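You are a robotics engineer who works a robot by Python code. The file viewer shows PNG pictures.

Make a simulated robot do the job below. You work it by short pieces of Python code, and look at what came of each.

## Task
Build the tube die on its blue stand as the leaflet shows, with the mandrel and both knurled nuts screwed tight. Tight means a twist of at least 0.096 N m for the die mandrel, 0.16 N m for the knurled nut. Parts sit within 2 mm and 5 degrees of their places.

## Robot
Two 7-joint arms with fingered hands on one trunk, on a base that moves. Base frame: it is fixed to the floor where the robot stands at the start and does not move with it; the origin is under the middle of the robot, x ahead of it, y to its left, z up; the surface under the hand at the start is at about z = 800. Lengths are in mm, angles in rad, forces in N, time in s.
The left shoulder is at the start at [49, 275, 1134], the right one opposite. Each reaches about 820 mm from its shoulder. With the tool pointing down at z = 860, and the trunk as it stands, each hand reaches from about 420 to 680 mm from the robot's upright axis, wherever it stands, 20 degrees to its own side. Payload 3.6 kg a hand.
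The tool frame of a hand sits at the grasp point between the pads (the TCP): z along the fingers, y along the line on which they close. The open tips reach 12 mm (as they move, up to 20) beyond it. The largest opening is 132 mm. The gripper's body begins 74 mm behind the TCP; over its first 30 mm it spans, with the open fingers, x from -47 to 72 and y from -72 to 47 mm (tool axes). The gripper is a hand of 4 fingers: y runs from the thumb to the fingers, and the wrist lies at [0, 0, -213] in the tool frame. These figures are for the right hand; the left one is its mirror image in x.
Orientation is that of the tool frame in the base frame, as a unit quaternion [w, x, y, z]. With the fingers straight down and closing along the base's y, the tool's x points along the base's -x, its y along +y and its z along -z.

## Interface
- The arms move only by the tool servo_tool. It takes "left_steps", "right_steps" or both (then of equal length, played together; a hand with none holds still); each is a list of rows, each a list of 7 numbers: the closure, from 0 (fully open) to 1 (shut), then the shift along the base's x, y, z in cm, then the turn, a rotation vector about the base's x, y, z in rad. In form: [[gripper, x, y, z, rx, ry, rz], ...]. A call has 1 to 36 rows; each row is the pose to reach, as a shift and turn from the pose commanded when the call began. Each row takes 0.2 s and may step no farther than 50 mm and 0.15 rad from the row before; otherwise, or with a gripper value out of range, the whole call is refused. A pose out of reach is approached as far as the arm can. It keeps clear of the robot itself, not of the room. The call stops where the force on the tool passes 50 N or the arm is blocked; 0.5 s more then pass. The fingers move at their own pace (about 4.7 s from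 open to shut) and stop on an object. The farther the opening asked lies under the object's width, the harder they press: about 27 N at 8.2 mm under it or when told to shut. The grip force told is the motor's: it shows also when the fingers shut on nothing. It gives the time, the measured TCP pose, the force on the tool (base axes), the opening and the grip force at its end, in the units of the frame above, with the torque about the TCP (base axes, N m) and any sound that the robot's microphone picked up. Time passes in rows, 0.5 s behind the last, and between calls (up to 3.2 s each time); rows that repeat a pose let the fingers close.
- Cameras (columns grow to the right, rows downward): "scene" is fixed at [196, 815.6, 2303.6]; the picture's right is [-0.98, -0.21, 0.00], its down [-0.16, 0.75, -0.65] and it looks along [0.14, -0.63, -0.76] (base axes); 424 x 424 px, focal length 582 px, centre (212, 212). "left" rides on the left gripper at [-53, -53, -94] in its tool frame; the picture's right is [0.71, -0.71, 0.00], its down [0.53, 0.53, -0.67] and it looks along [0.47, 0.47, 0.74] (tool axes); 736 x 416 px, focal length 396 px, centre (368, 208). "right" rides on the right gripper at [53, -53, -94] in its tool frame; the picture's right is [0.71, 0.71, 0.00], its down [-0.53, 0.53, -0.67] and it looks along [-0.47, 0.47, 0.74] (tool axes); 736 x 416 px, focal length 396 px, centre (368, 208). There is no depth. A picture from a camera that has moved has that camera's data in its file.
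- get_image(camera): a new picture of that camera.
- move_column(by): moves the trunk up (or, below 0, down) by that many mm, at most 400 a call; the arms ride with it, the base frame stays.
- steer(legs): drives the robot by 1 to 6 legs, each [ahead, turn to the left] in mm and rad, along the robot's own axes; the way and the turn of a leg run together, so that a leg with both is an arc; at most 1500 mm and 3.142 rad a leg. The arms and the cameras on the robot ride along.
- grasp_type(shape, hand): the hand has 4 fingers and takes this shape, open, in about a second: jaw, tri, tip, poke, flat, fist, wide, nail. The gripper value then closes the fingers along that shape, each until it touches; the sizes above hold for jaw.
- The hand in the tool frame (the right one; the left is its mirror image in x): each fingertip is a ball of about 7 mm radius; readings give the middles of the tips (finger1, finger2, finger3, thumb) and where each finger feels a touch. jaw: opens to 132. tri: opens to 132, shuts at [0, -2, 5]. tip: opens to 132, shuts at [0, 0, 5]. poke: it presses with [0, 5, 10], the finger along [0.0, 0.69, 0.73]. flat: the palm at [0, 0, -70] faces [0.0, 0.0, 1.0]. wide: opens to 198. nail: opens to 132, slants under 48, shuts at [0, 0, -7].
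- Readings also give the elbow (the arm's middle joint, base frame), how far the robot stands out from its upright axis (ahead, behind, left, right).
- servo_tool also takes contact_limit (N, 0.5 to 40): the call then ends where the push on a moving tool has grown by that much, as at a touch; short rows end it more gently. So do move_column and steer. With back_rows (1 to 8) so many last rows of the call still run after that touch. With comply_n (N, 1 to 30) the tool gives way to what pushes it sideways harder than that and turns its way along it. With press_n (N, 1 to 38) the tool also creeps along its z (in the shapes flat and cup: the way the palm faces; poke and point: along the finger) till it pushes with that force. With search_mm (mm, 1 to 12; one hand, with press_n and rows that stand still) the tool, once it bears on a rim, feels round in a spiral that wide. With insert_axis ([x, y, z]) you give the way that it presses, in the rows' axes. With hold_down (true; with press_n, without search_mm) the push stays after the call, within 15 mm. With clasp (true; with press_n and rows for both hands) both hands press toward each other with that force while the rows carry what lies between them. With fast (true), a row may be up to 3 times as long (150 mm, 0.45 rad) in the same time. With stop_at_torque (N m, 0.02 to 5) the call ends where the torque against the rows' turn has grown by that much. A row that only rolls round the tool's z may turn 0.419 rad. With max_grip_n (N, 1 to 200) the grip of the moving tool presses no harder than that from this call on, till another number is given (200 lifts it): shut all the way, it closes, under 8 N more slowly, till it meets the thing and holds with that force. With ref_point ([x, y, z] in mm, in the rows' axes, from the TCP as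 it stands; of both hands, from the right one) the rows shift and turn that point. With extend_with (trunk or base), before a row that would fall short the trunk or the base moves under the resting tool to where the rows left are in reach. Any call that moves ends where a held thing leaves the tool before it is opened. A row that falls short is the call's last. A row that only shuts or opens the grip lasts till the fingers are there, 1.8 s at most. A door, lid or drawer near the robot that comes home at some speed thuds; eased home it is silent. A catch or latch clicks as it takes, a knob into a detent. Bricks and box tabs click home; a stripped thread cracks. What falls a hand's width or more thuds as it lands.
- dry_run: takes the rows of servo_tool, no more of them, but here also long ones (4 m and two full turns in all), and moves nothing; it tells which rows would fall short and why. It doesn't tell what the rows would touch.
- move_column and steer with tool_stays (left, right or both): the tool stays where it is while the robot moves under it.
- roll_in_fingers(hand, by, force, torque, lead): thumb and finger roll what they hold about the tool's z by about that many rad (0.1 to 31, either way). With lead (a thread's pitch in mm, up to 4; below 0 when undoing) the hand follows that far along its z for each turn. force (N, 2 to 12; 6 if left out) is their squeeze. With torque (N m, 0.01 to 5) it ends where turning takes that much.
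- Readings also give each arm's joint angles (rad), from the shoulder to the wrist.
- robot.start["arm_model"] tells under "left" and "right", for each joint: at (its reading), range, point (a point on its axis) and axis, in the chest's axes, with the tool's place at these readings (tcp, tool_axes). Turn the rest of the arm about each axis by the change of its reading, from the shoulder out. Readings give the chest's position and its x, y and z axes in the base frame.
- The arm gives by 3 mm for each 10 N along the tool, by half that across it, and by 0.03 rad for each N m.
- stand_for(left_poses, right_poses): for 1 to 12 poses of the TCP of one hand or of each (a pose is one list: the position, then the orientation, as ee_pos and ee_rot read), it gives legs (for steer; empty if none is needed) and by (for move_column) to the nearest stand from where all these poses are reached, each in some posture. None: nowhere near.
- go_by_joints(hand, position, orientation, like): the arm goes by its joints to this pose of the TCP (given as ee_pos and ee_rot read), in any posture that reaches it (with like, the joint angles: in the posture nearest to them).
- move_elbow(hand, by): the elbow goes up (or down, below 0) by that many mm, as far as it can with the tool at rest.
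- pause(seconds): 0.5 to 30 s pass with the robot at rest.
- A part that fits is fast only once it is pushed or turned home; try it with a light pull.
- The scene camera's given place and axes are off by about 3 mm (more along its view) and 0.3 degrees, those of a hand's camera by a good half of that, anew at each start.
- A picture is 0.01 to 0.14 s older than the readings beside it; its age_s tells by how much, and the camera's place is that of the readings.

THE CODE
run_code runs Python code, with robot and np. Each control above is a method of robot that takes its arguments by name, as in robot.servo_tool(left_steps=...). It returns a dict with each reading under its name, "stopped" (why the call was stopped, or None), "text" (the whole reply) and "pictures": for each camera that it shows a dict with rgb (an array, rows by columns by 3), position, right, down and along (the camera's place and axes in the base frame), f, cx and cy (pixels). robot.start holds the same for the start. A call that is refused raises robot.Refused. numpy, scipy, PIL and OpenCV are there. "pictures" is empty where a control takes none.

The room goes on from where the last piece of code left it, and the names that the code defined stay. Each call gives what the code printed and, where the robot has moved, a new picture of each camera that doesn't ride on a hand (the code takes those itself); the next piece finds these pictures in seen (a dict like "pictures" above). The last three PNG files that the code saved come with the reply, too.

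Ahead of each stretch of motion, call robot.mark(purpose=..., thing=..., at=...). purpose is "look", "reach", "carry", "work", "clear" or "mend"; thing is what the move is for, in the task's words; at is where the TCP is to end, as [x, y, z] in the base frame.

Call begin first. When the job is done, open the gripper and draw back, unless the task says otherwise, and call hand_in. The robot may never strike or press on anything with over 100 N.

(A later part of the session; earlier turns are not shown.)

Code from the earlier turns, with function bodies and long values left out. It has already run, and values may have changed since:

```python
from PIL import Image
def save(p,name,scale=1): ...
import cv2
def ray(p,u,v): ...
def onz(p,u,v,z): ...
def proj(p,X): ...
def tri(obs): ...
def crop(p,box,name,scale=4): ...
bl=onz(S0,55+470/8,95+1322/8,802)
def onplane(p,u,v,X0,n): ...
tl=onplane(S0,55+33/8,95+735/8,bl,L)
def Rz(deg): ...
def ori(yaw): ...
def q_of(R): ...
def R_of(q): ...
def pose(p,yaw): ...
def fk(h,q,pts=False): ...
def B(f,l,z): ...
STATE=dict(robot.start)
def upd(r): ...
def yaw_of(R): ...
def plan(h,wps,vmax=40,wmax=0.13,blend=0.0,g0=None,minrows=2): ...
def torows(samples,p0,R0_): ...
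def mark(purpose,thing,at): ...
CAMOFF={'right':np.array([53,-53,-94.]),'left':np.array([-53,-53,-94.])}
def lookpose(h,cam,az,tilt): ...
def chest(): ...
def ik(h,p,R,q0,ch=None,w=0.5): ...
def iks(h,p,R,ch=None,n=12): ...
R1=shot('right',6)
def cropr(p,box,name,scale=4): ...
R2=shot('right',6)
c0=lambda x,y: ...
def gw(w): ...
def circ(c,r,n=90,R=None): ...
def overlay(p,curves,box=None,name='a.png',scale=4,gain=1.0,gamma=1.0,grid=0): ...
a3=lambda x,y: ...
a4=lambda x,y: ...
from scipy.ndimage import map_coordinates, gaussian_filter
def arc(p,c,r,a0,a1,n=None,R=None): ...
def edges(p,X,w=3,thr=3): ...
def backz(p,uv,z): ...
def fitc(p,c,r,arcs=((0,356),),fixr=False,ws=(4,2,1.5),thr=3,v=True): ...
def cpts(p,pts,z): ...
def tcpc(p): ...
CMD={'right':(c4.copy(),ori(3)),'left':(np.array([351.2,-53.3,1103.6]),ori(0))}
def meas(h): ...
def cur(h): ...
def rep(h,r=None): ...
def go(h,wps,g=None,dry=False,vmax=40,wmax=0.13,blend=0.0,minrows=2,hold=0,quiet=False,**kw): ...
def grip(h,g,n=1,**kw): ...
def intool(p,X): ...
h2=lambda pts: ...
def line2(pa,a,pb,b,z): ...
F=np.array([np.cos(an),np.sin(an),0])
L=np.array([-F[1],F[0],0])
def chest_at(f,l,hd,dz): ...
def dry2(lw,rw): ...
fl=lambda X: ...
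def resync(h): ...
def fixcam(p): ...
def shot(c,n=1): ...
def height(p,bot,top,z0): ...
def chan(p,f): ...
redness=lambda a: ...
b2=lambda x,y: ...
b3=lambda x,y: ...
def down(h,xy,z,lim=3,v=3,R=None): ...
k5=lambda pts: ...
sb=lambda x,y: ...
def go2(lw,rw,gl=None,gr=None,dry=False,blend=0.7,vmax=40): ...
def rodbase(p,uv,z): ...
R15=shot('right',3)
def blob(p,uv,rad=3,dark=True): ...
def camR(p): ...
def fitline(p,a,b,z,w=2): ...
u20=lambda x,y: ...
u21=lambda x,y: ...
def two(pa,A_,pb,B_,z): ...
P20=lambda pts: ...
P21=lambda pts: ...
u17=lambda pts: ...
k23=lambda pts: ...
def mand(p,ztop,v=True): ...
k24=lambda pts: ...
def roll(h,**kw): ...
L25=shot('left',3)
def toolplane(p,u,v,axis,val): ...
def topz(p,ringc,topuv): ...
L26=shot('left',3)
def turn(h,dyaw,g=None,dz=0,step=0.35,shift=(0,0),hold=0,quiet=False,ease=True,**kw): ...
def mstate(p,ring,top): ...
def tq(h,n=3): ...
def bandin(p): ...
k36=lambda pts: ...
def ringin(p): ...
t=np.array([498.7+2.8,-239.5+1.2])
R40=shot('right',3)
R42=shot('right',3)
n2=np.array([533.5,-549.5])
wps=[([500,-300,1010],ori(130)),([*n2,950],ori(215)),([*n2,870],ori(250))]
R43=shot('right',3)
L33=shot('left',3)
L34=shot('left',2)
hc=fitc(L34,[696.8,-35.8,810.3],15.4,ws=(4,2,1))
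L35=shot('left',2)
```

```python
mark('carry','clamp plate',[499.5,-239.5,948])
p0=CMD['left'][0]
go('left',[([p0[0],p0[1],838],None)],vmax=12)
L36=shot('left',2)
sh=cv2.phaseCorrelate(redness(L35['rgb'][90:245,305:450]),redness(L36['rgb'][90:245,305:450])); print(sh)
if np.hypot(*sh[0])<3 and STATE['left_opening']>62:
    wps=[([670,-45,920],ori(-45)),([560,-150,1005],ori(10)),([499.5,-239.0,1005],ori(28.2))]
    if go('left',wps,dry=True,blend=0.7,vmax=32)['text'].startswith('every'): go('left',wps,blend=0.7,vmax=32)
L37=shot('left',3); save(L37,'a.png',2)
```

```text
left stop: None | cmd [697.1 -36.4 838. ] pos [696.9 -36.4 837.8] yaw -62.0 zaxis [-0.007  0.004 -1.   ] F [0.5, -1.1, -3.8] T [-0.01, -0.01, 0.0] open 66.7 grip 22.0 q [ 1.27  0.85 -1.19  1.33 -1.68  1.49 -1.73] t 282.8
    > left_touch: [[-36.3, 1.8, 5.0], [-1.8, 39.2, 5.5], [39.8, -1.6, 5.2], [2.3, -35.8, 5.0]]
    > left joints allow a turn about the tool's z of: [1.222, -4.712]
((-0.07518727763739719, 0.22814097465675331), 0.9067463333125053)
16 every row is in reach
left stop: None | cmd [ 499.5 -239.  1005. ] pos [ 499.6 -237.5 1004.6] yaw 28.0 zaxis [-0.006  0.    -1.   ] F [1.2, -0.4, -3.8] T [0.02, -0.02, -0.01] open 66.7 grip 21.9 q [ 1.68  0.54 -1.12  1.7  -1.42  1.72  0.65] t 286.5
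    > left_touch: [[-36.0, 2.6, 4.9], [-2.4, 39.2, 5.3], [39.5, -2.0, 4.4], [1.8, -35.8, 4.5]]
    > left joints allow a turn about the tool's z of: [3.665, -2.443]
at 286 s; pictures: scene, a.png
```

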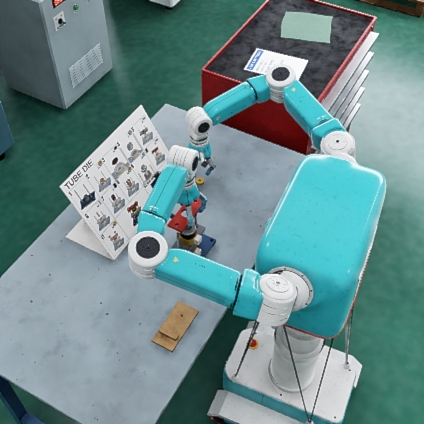

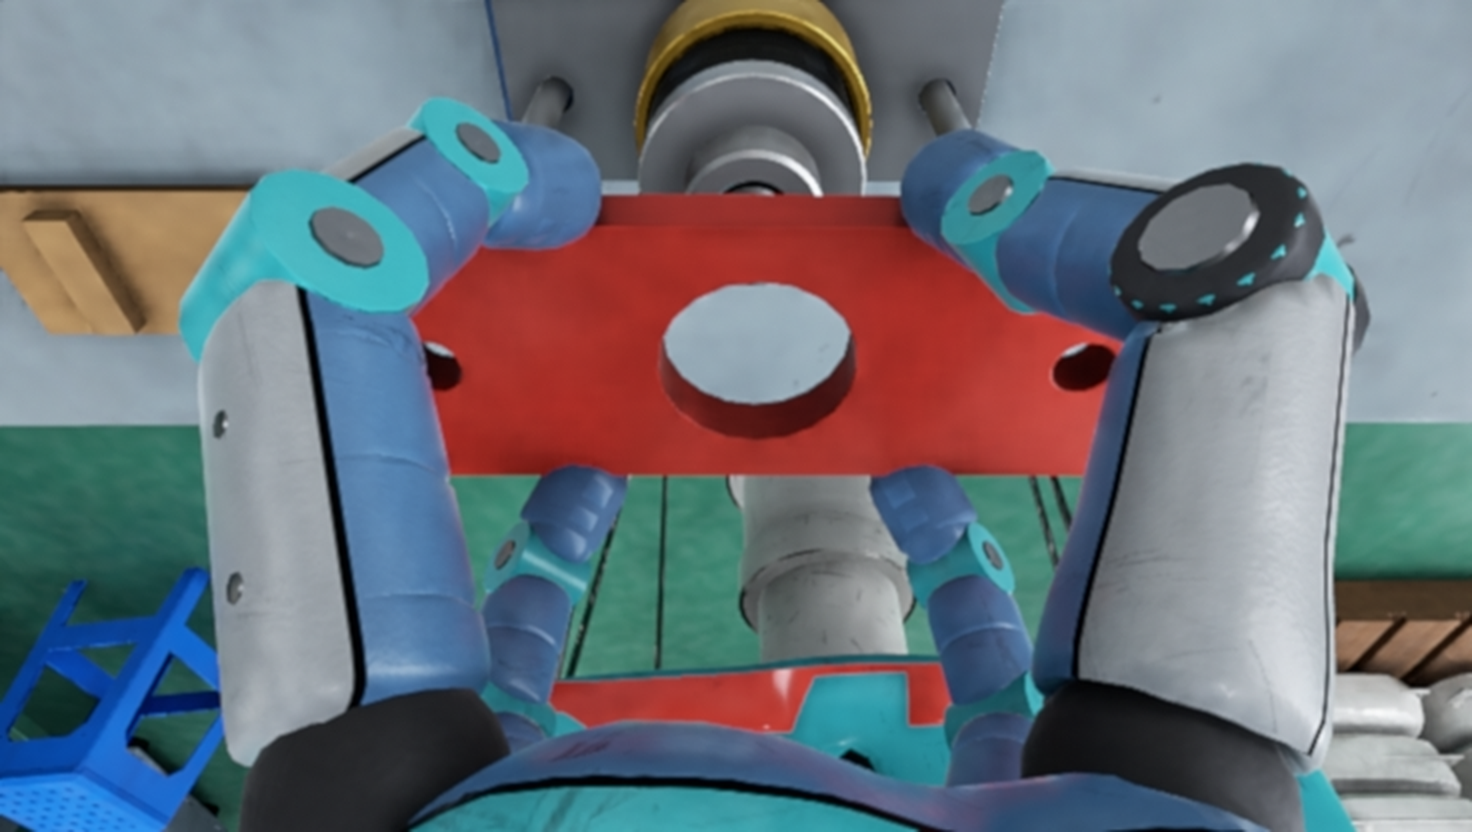

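```python
q=chan(L37,redness)
c,rr=cpts(L37,h2([(659,363),(857,363),(758,283),(758,438)]),1002.3); hc=fitc(L37,c,15.4,ws=(2,1),fixr=True); hc0=fitc(L37,c,15.4,ws=(2,1))
for a,b in [((460,475),(520,475)),((640,475),(860,475)),((985,475),(1075,475))]: X=fitline(L37,a,b,1002.3); print(np.median(X@L),np.median(X@F))
X=np.vstack([fitline(L37,(10,425),(190,425),800.5),fitline(L37,(1345,423),(1460,422),800.5)]); print('table',np.median(X@F),np.degrees(np.polyfit(X@L,X@F,1)[0]))
c,rr=cpts(L37,h2([(638,175),(867,175),(753,73)]),935); fg=fitc(L37,c,rr,[(88,272)],ws=(2,1))
overlay(L37,[circ(*fg)],(240,0,510,110),'a.png',6)
```

```text
circle [ 499.274 -240.461 1001.634] r 15.40 n 78 mad 0.08
  circle [ 499.79  -240.592 1002.3  ] r 15.29 n 78 mad 0.08
-37.80978998399637 524.4701230334522
-83.04865026604739 524.3104490672317
-131.9487132961792 524.1194006948167
table 349.7018573277884 -0.1539692430610307
  circle [ 495.861 -239.628  935.   ] r 25.18 n 42 mad 0.03
at 286 s; pictures: a.png
```

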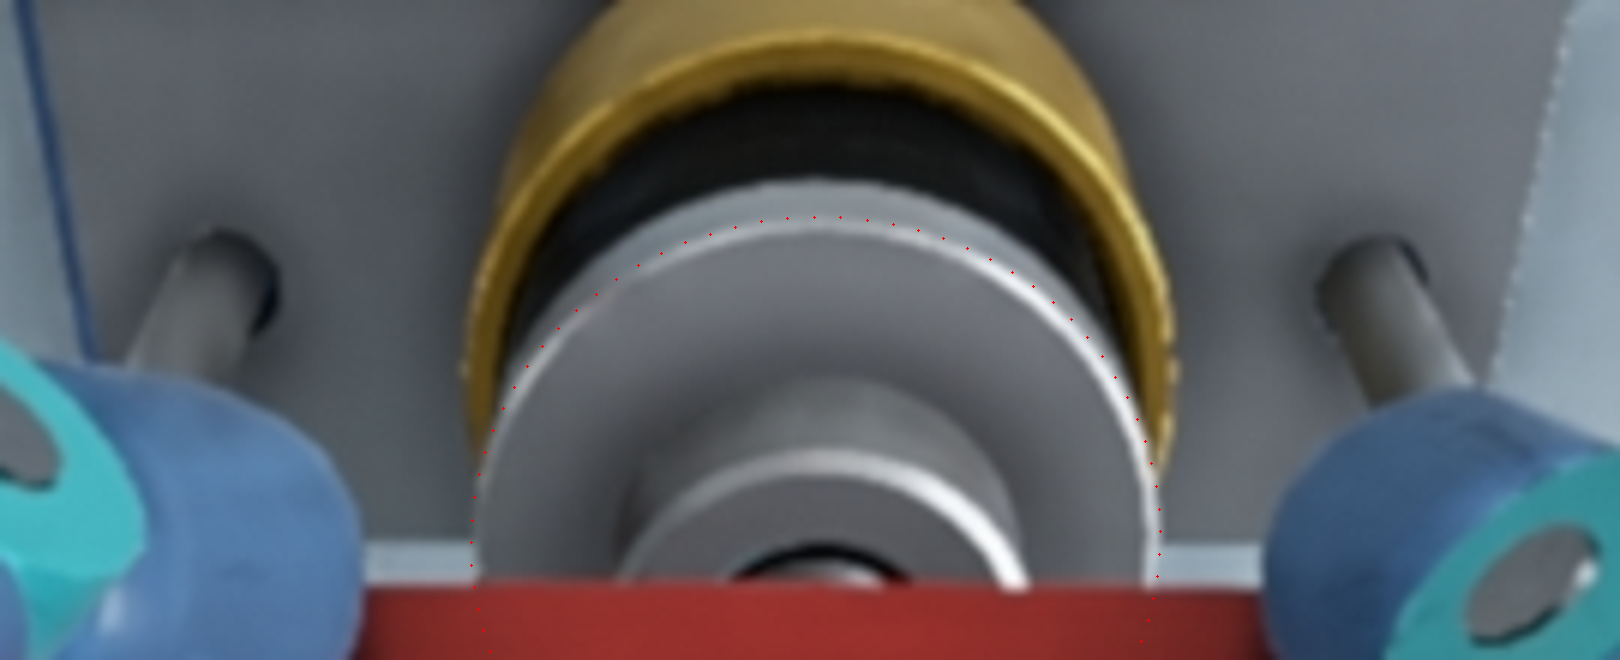

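```python
ra,rb=onz(L37,275.8,47.5,880.8),onz(L37,468,48,880.8); print(ra,rb,(ra+rb)/2,np.linalg.norm(ra-rb))
tg=((ra+rb)[:2]/2+np.array([496.7,-239.9]))/2
t=np.array([499.5,-239.0])+tg-[499.5,-240.5]; print(t)
go('left',[([*t,984],ori(28.55))],vmax=8)
L38=shot('left',3)
hc=fitc(L38,hc0[0]+[*(t-[499.5,-239.0]),-21],15.3,ws=(2,1))
fg=fitc(L38,[496.7,-239.9,936.5],24.9,[(120,240)],ws=(2,1))
overlay(L38,[circ(*fg),circ(*hc)],(180,20,580,250),'a.png',4)
```

```text
[ 512.238 -189.047  880.8  ] [ 481.665 -288.348  880.8  ] [ 496.952 -238.698  880.8  ] 103.90139800720996
[ 496.826 -237.799]
left stop: None | cmd [ 496.8 -237.8  984. ] pos [ 497.3 -238.8  983.2] yaw 28.5 zaxis [-0.008 -0.002 -1.   ] F [0.8, 0.1, -4.5] T [0.01, -0.02, 0.01] open 66.7 grip 22.3 q [ 1.64  0.54 -1.14  1.73 -1.45  1.69  0.67] t 288.0
    > left_touch: [[-35.7, 1.3, 4.9], [-1.6, 38.4, 4.6], [38.3, -1.6, 4.2], [2.1, -35.7, 5.4]]
    > left joints allow a turn about the tool's z of: [3.665, -2.269]
  circle [ 496.862 -239.196  981.3  ] r 15.23 n 77 mad 0.09
  circle [ 495.714 -239.772  936.5  ] r 25.16 n 26 mad 0.03
at 288 s; pictures: scene, a.png
```

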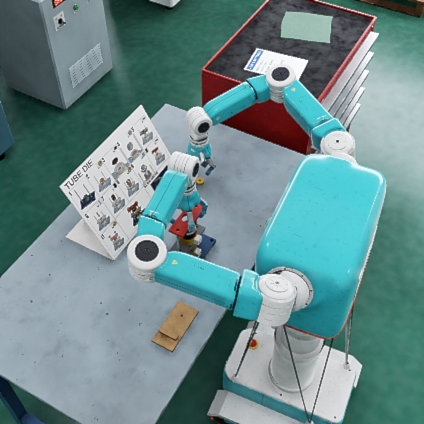

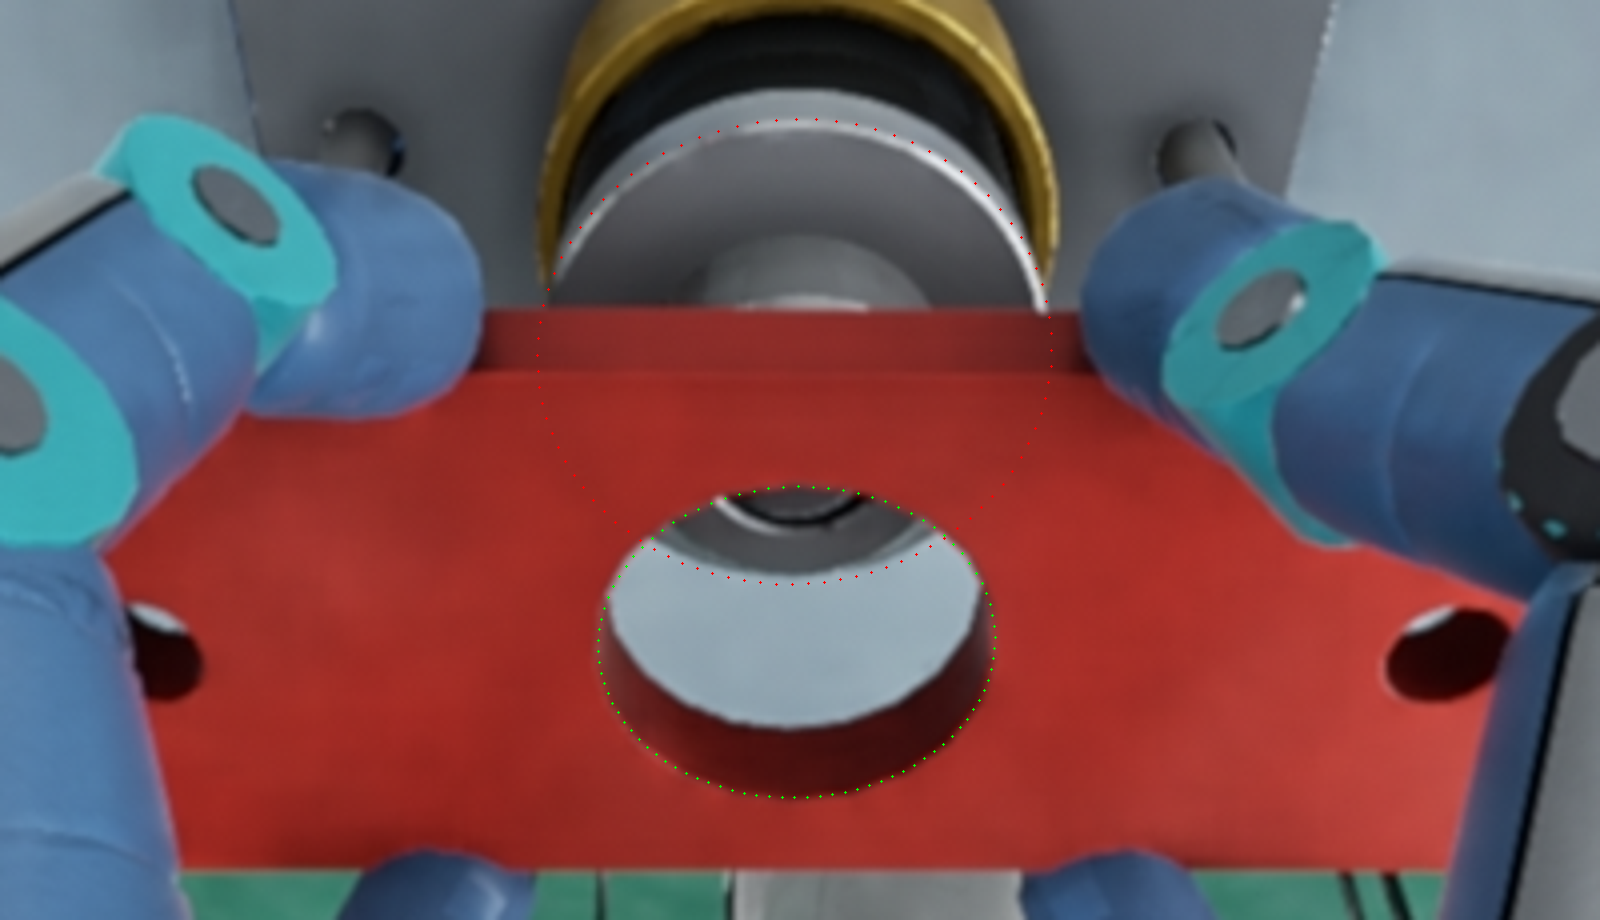

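```python
t=t+[-0.2,0]
down('left',t,944,lim=6,v=2.5)
L39=shot('left',3); overlay(L39,[],(180,20,580,270),'a.png',4)
```

```text
left stop: stopped in row 16 (left hand): the force on the tool changed by as much as was asked; the commanded pose now lies on the row's line, as far along as the tool got | cmd [ 496.6 -237.8  953.4] pos [ 497.7 -239.5  952.6] yaw 28.3 zaxis [-0.008 -0.    -1.   ] F [1.3, -0.2, -3.3] T [-0.01, -0.02, -0.05] open 66.7 grip 22.2 q [ 1.6   0.53 -1.18  1.74 -1.51  1.65  0.67] t 291.7
    > left_touch: [[-36.0, 1.8, 5.2], [-1.5, 39.7, 5.1], [37.8, -1.5, 4.6], [2.5, -36.6, 4.4]]
    > left joints allow a turn about the tool's z of: [3.665, -2.269]
    > stopped in row 16 (left hand): the force on the tool changed by as much as was asked; the commanded pose now lies on the row's line, as far along as the tool got
at 292 s; pictures: scene, a.png
```

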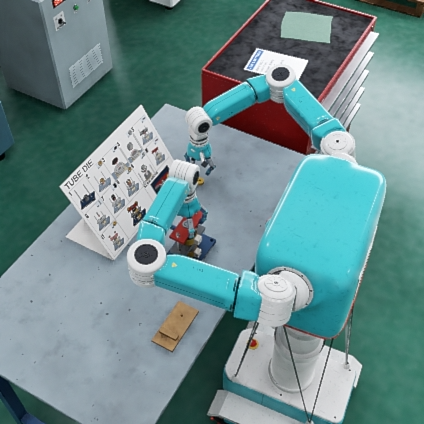

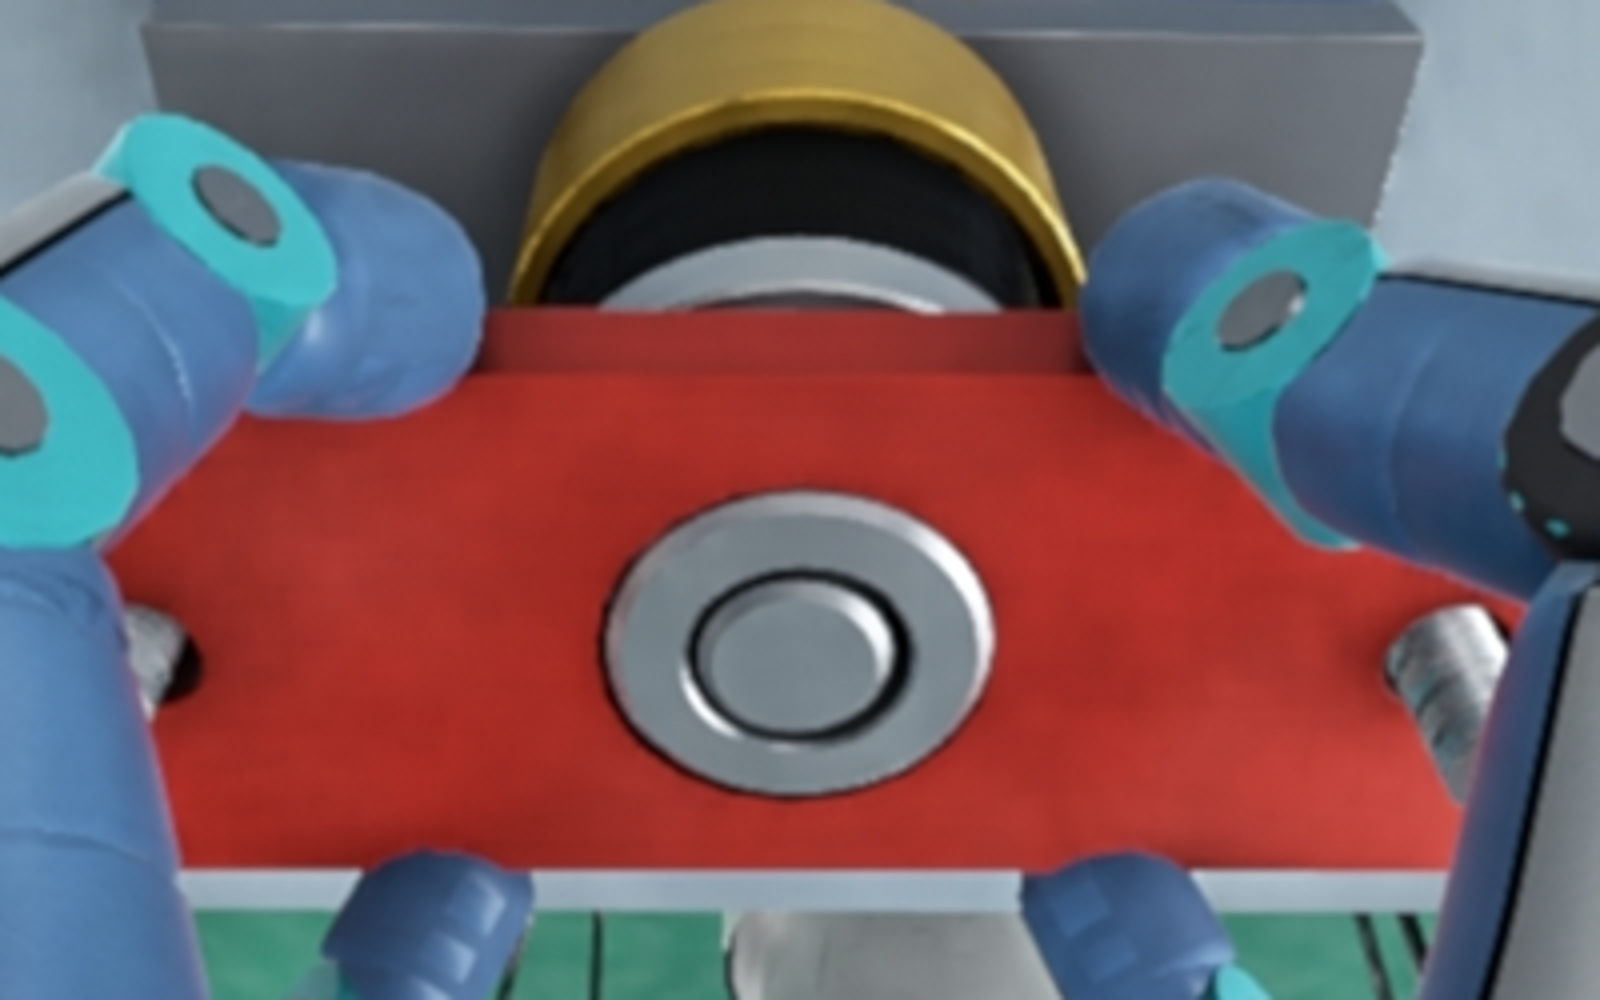

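```python
t=t+[0.4,0.2]
down('left',t,945,lim=10,v=1.5,R=ori(28.3))
L40=shot('left',3); overlay(L40,[],(180,20,580,270),'a.png',4)
```

```text
left stop: stopped in row 6 (left hand): the force on the tool changed by as much as was asked; the commanded pose now lies on the row's line, as far along as the tool got | cmd [ 497.  -237.6  952.4] pos [ 498.8 -238.4  951.6] yaw 28.5 zaxis [-0.004 -0.001 -1.   ] F [0.4, 0.9, -2.4] T [0.02, -0.03, -0.05] open 66.7 grip 22.5 q [ 1.6   0.53 -1.18  1.74 -1.51  1.65  0.67] t 293.4
    > left_touch: [[-35.9, 2.0, 4.2], [-1.8, 38.8, 4.5], [39.8, -2.1, 5.1], [2.3, -35.9, 4.2]]
    > left joints allow a turn about the tool's z of: [3.665, -2.269]
    > stopped in row 6 (left hand): the force on the tool changed by as much as was asked; the commanded pose now lies on the row's line, as far along as the tool got
at 293 s; pictures: scene, a.png
```

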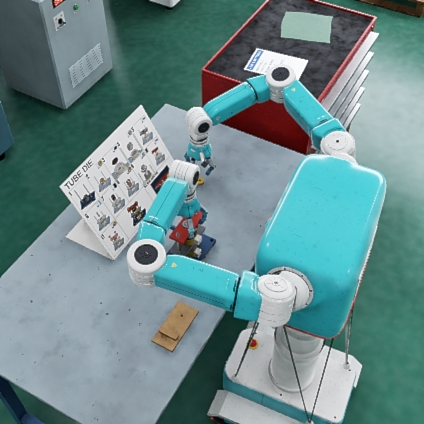

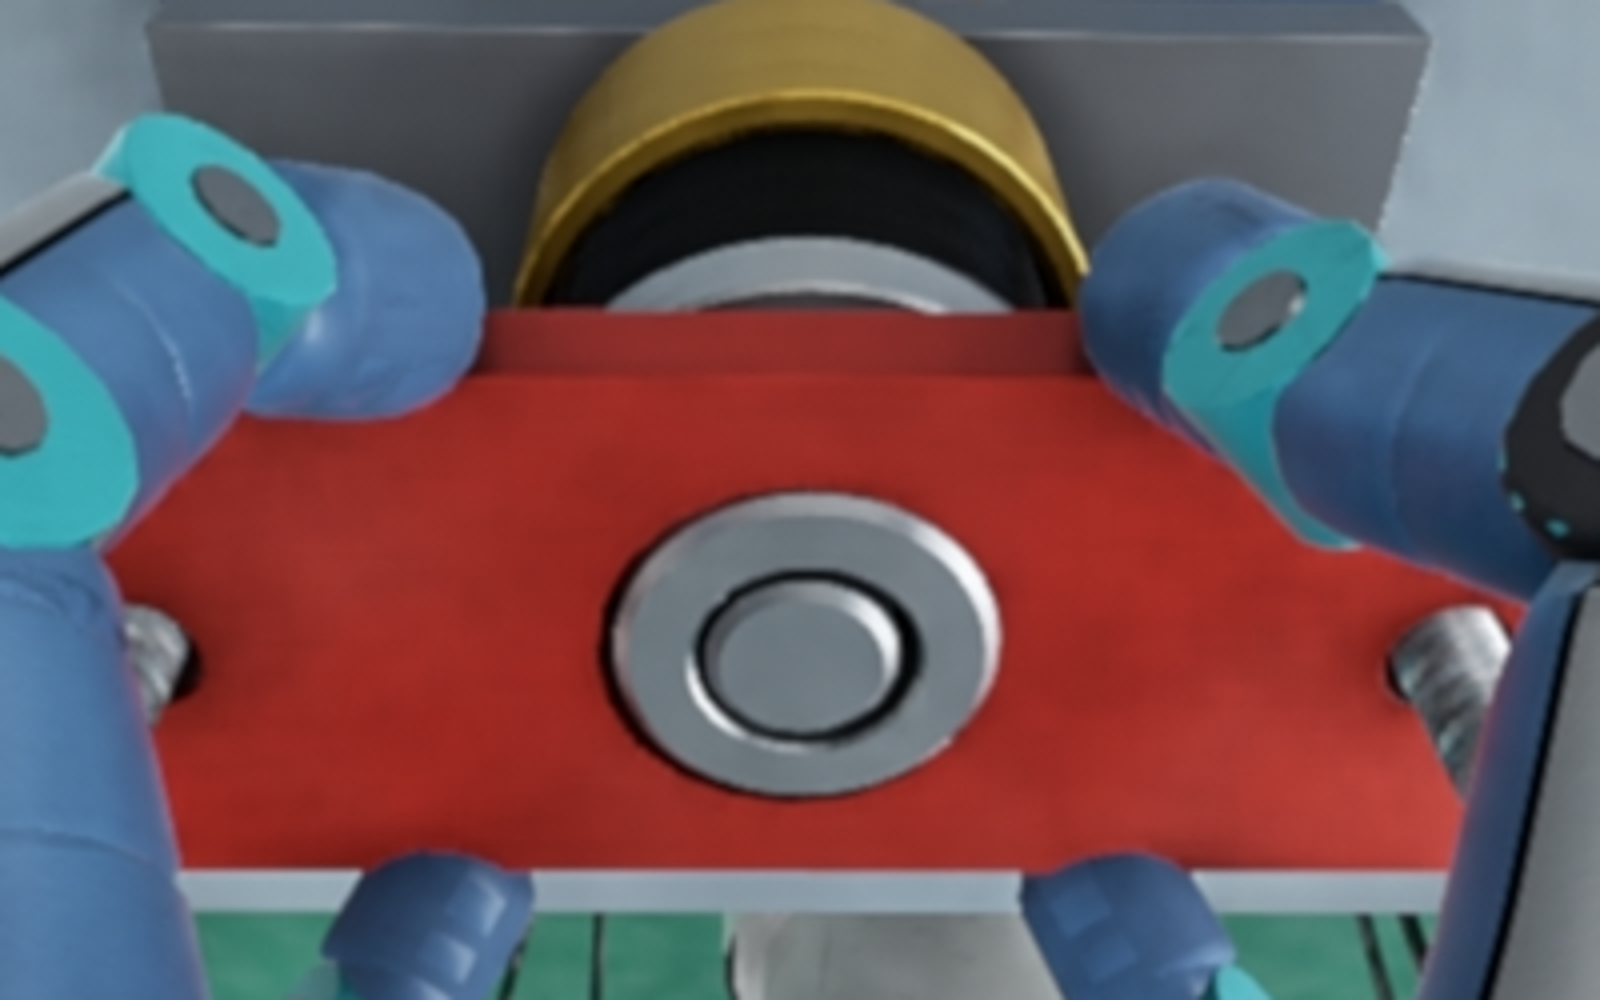

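```python
zt=981.0
e1=onz(L38,180+797/4,20+373/4,zt); print('outer thickness',zt-onplane(L38,180+797/4,20+309/4,e1,F)[2])
e2=onz(L38,180+795/4,20+797/4,zt); print('hole depth',zt-onplane(L38,180+795/4,20+729/4,e2,F)[2])
overlay(L25,[],(610,110,736,270),'a.png',6)
overlay(L25,[],(290,255,400,365),'b.png',8)
cropr(R2,(260,20,380,125),'c.png',10)
```

```text
outer thickness 9.210626356888042
hole depth 8.605890473789259
at 293 s; pictures: a.png, b.png, c.png
```

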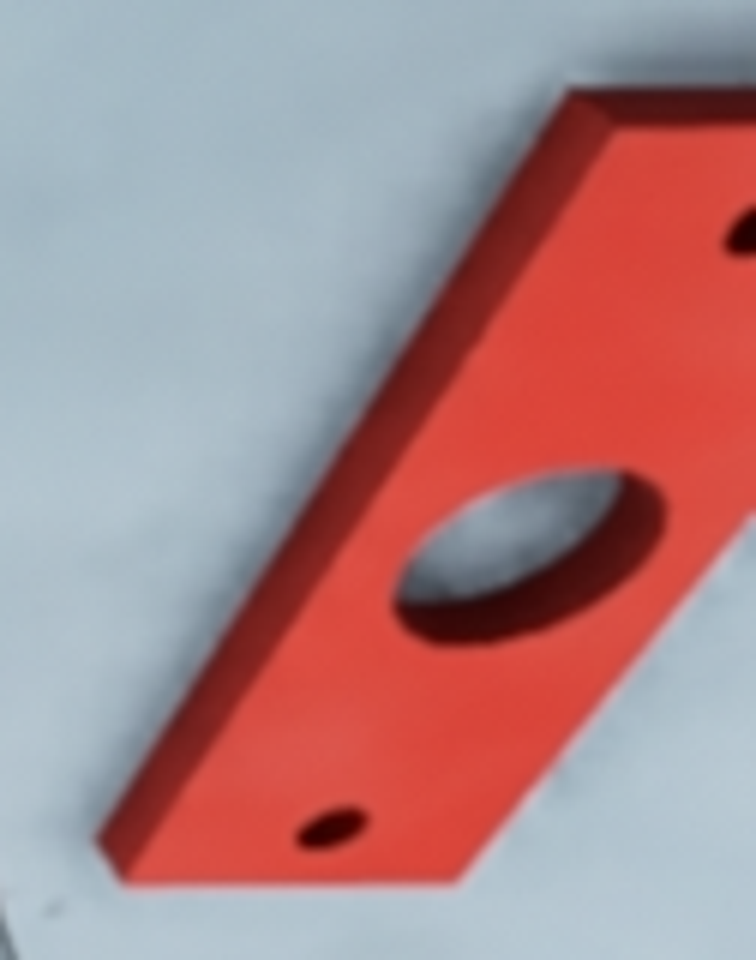

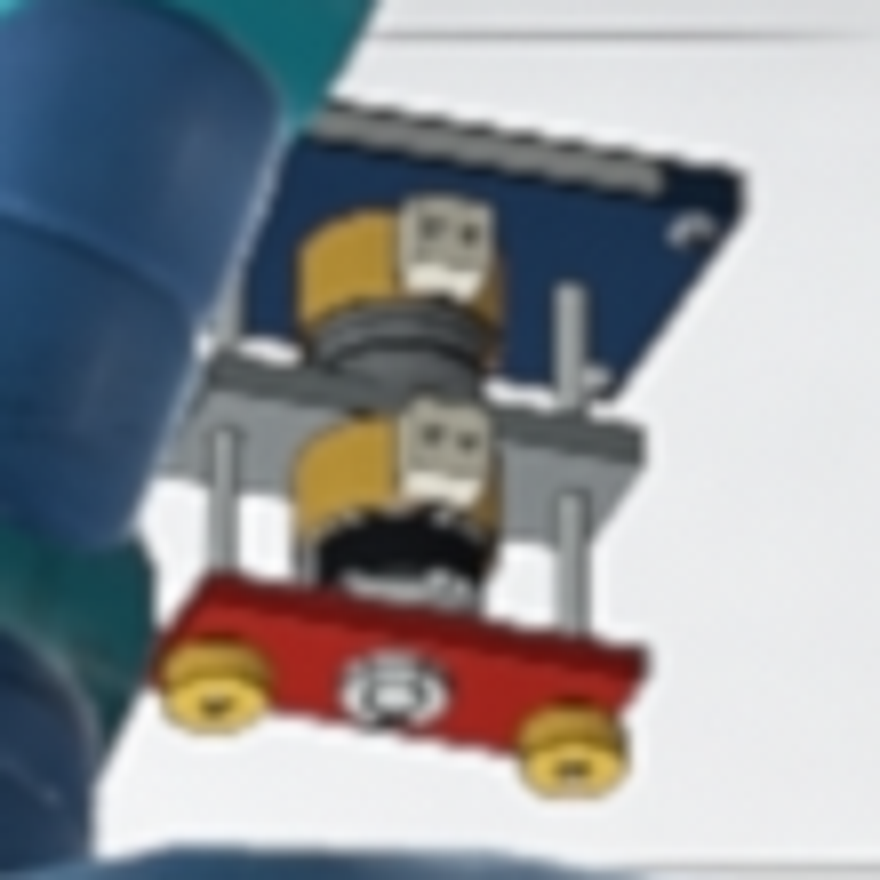

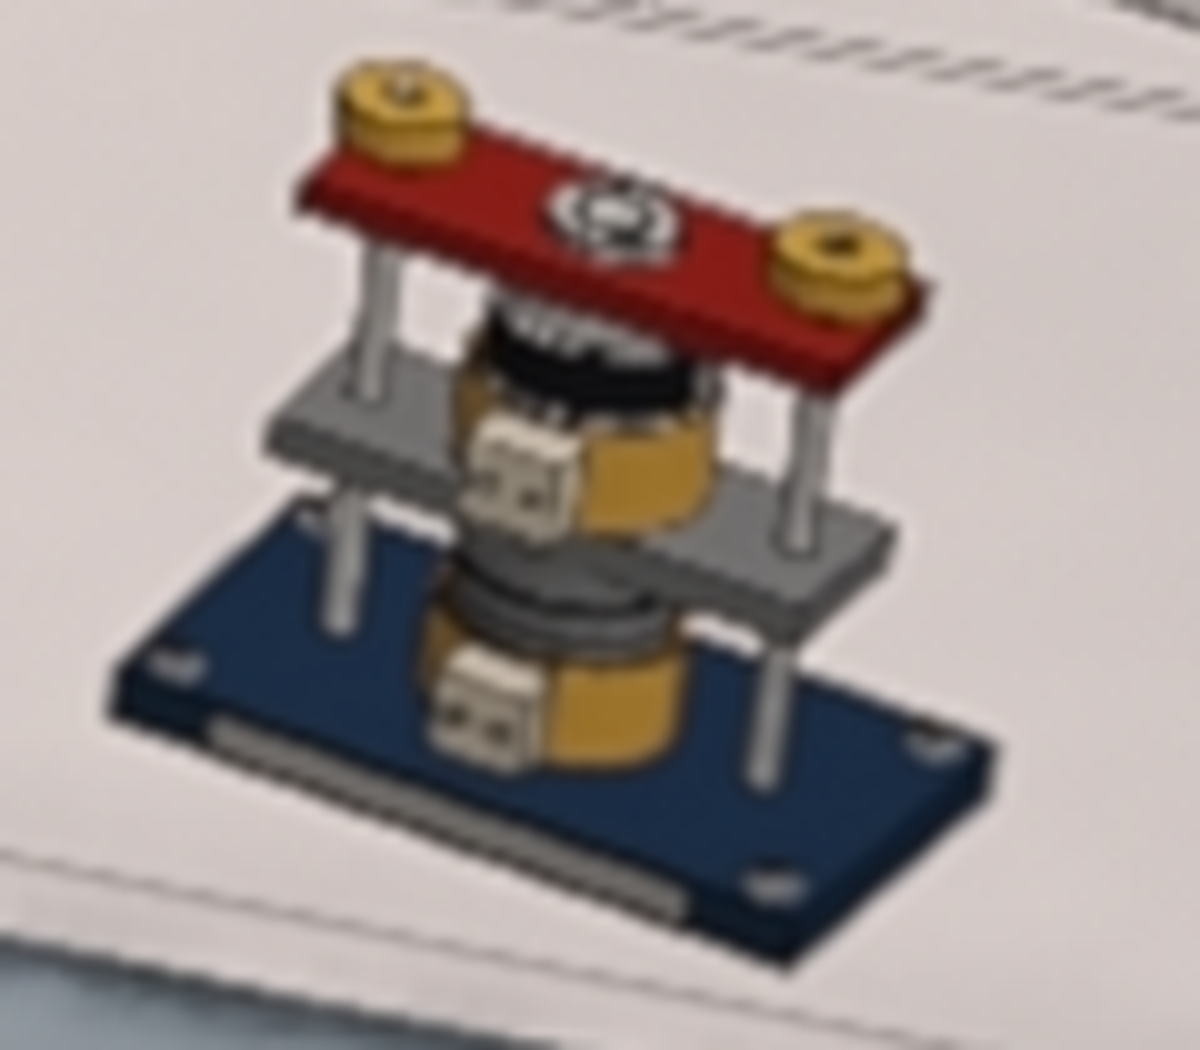

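```python
k40=lambda pts:[(180+x/4,20+y/4) for x,y in pts]
zt=952.4-3.2
hc=fitc(L40,cpts(L40,k40([(599,645),(995,645),(797,489),(797,799)]),zt)[0],15.35,[(-10,120)],ws=(1.5,1))
hcm=cpts(L40,k40([(599,645),(995,645),(797,489),(797,799)]),zt); print(hcm)
bo=cpts(L40,k40([(696,655),(922,652),(808,570),(806,744)]),zt); print(bo, height(L40,proj(L40,hcm[0]),proj(L40,bo[0]),zt))
overlay(R15,[],(265,270,395,380),'a.png',9)
up=(tl-bl)/np.linalg.norm(tl-bl); rt=-L
def rect(p,x0,x1,y0,y1,s=12):
    xs=np.arange(x0,x1,1/s); ys=np.arange(y1,y0,-1/s); X=bl+xs[None,:,None]*rt+ys[:,None,None]*up
    uv=proj(p,X)-0.5
    return np.stack([map_coordinates(p['rgb'][:,:,c],[uv[...,1],uv[...,0]],order=3,mode='nearest') for c in range(3)],-1)
fixcam(R1);fixcam(R2)
im=np.hstack([rect(R1,135,220,10,100,9),rect(R2,135,220,10,100,9)])
Image.fromarray(np.clip(im,0,255).astype(np.uint8)).save('b.png')
overlay(L26,[],(385,190,500,340),'c.png',7)
```

```text
circle [ 496.175 -239.796  949.2  ] r 14.90 n 32 mad 0.03
(array([ 496.245, -238.988,  949.2  ]), np.float64(15.308171584591673))
(array([ 495.58 , -239.779,  949.2  ]), np.float64(8.726881099661634)) (np.float64(949.7499999999999), np.float64(2.993563577384575))
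at 293 s; pictures: a.png, b.png, c.png
```

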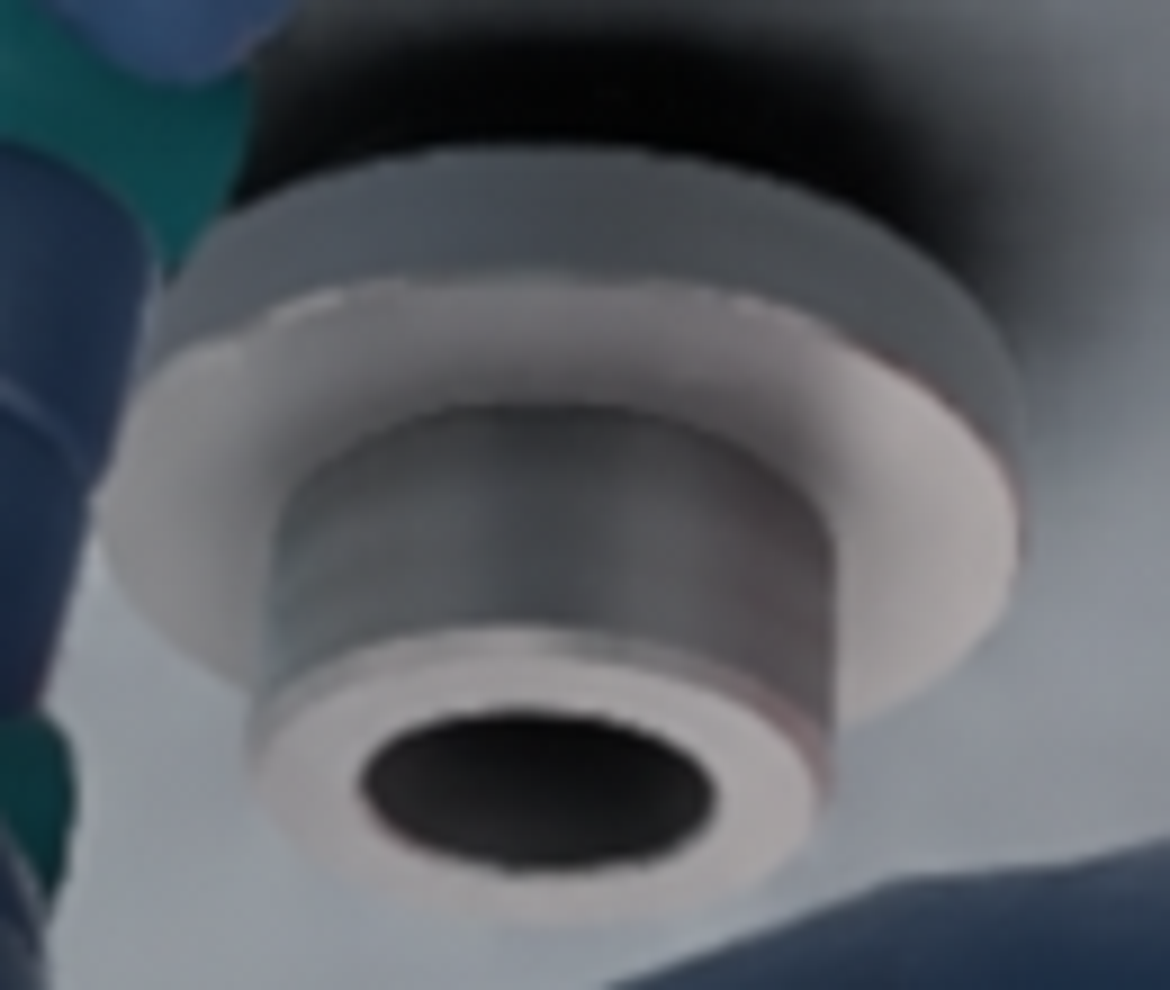

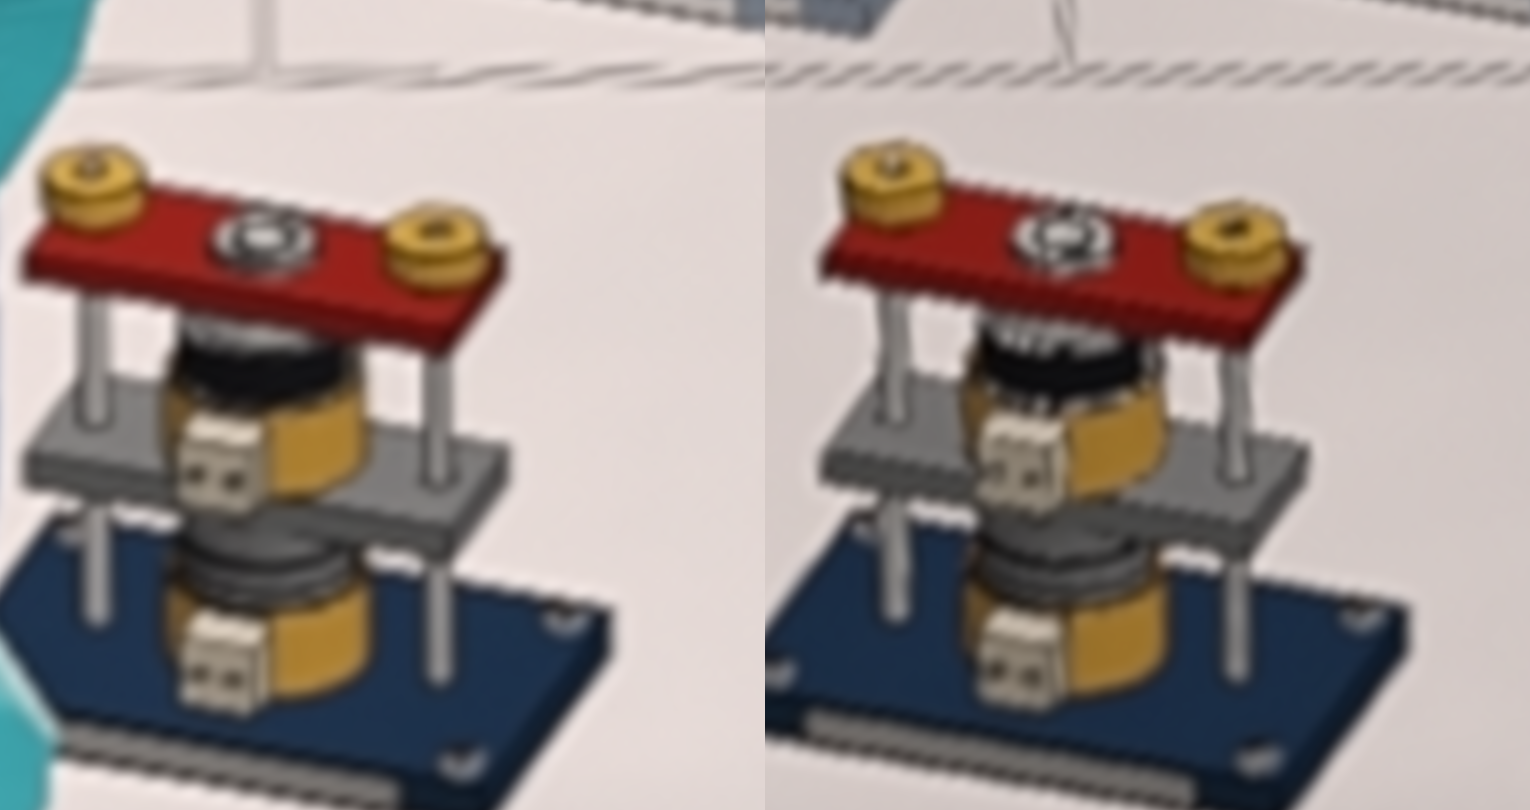

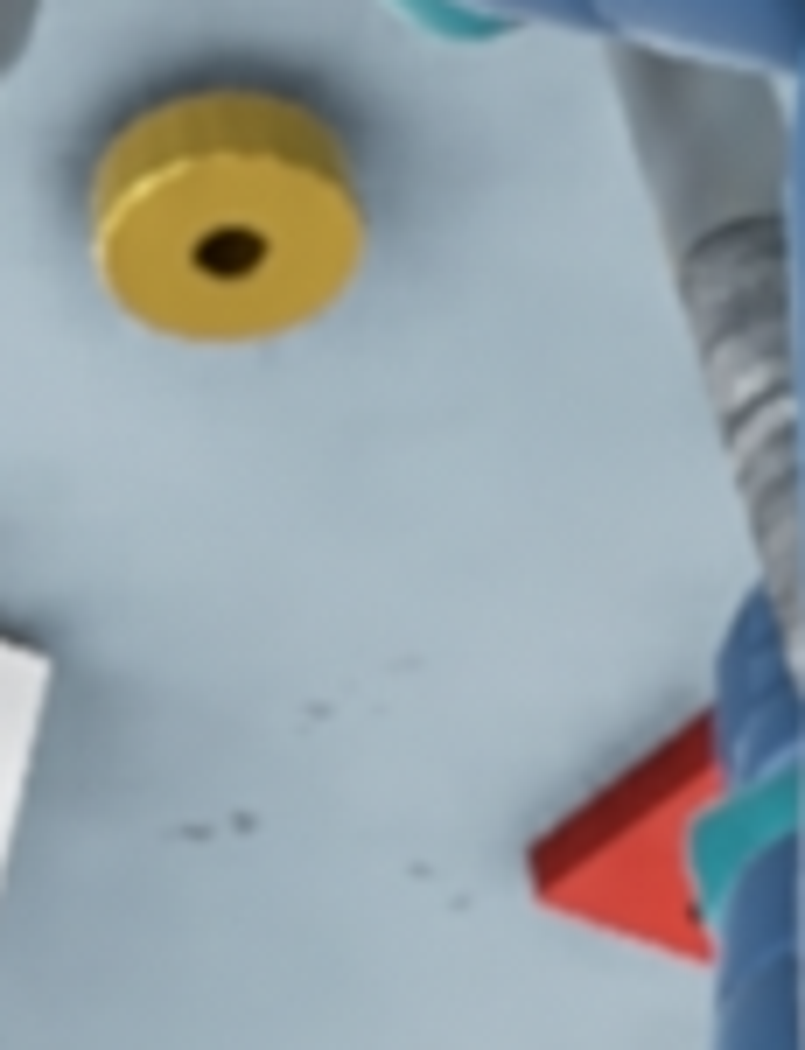

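```python
t=t+(0.75*F+0.1*L)[:2]
go('left',[([*t,952.9],None)],vmax=1,quiet=False)
L41=shot('left',2)
down('left',t,946,lim=10,v=1.2)
L42=shot('left',3); overlay(L41,[],(180,120,580,240),'b.png',4); overlay(L42,[],(180,20,580,270),'a.png',4)
```

```text
left stop: None | cmd [ 497.8 -237.7  952.9] pos [ 498.8 -238.3  951.6] yaw 28.4 zaxis [-0.006 -0.001 -1.   ] F [0.7, -2.0, -1.7] T [-0.01, 0.0, -0.02] open 66.7 grip 22.1 q [ 1.59  0.53 -1.18  1.75 -1.51  1.65  0.67] t 294.5
    > left_touch: [[-35.9, 1.4, 3.9], [-1.9, 39.1, 4.9], [39.4, -1.6, 5.1], [2.5, -36.2, 4.9]]
    > left joints allow a turn about the tool's z of: [3.665, -2.269]
left stop: None | cmd [ 497.8 -237.7  946. ] pos [ 499.2 -238.7  948.3] yaw 28.5 zaxis [-0.006 -0.001 -1.   ] F [0.8, 1.4, 5.1] T [0.09, -0.02, 0.02] open 66.8 grip 22.1 q [ 1.59  0.53 -1.19  1.74 -1.51  1.65  0.67] t 296.6
    > left_touch: [[-36.8, 1.9, 3.9], [-2.4, 39.9, 5.0], [39.5, -1.3, 5.6], [1.6, -35.5, 4.3]]
    > left joints allow a turn about the tool's z of: [3.665, -2.269]
at 297 s; pictures: scene, b.png, a.png
```

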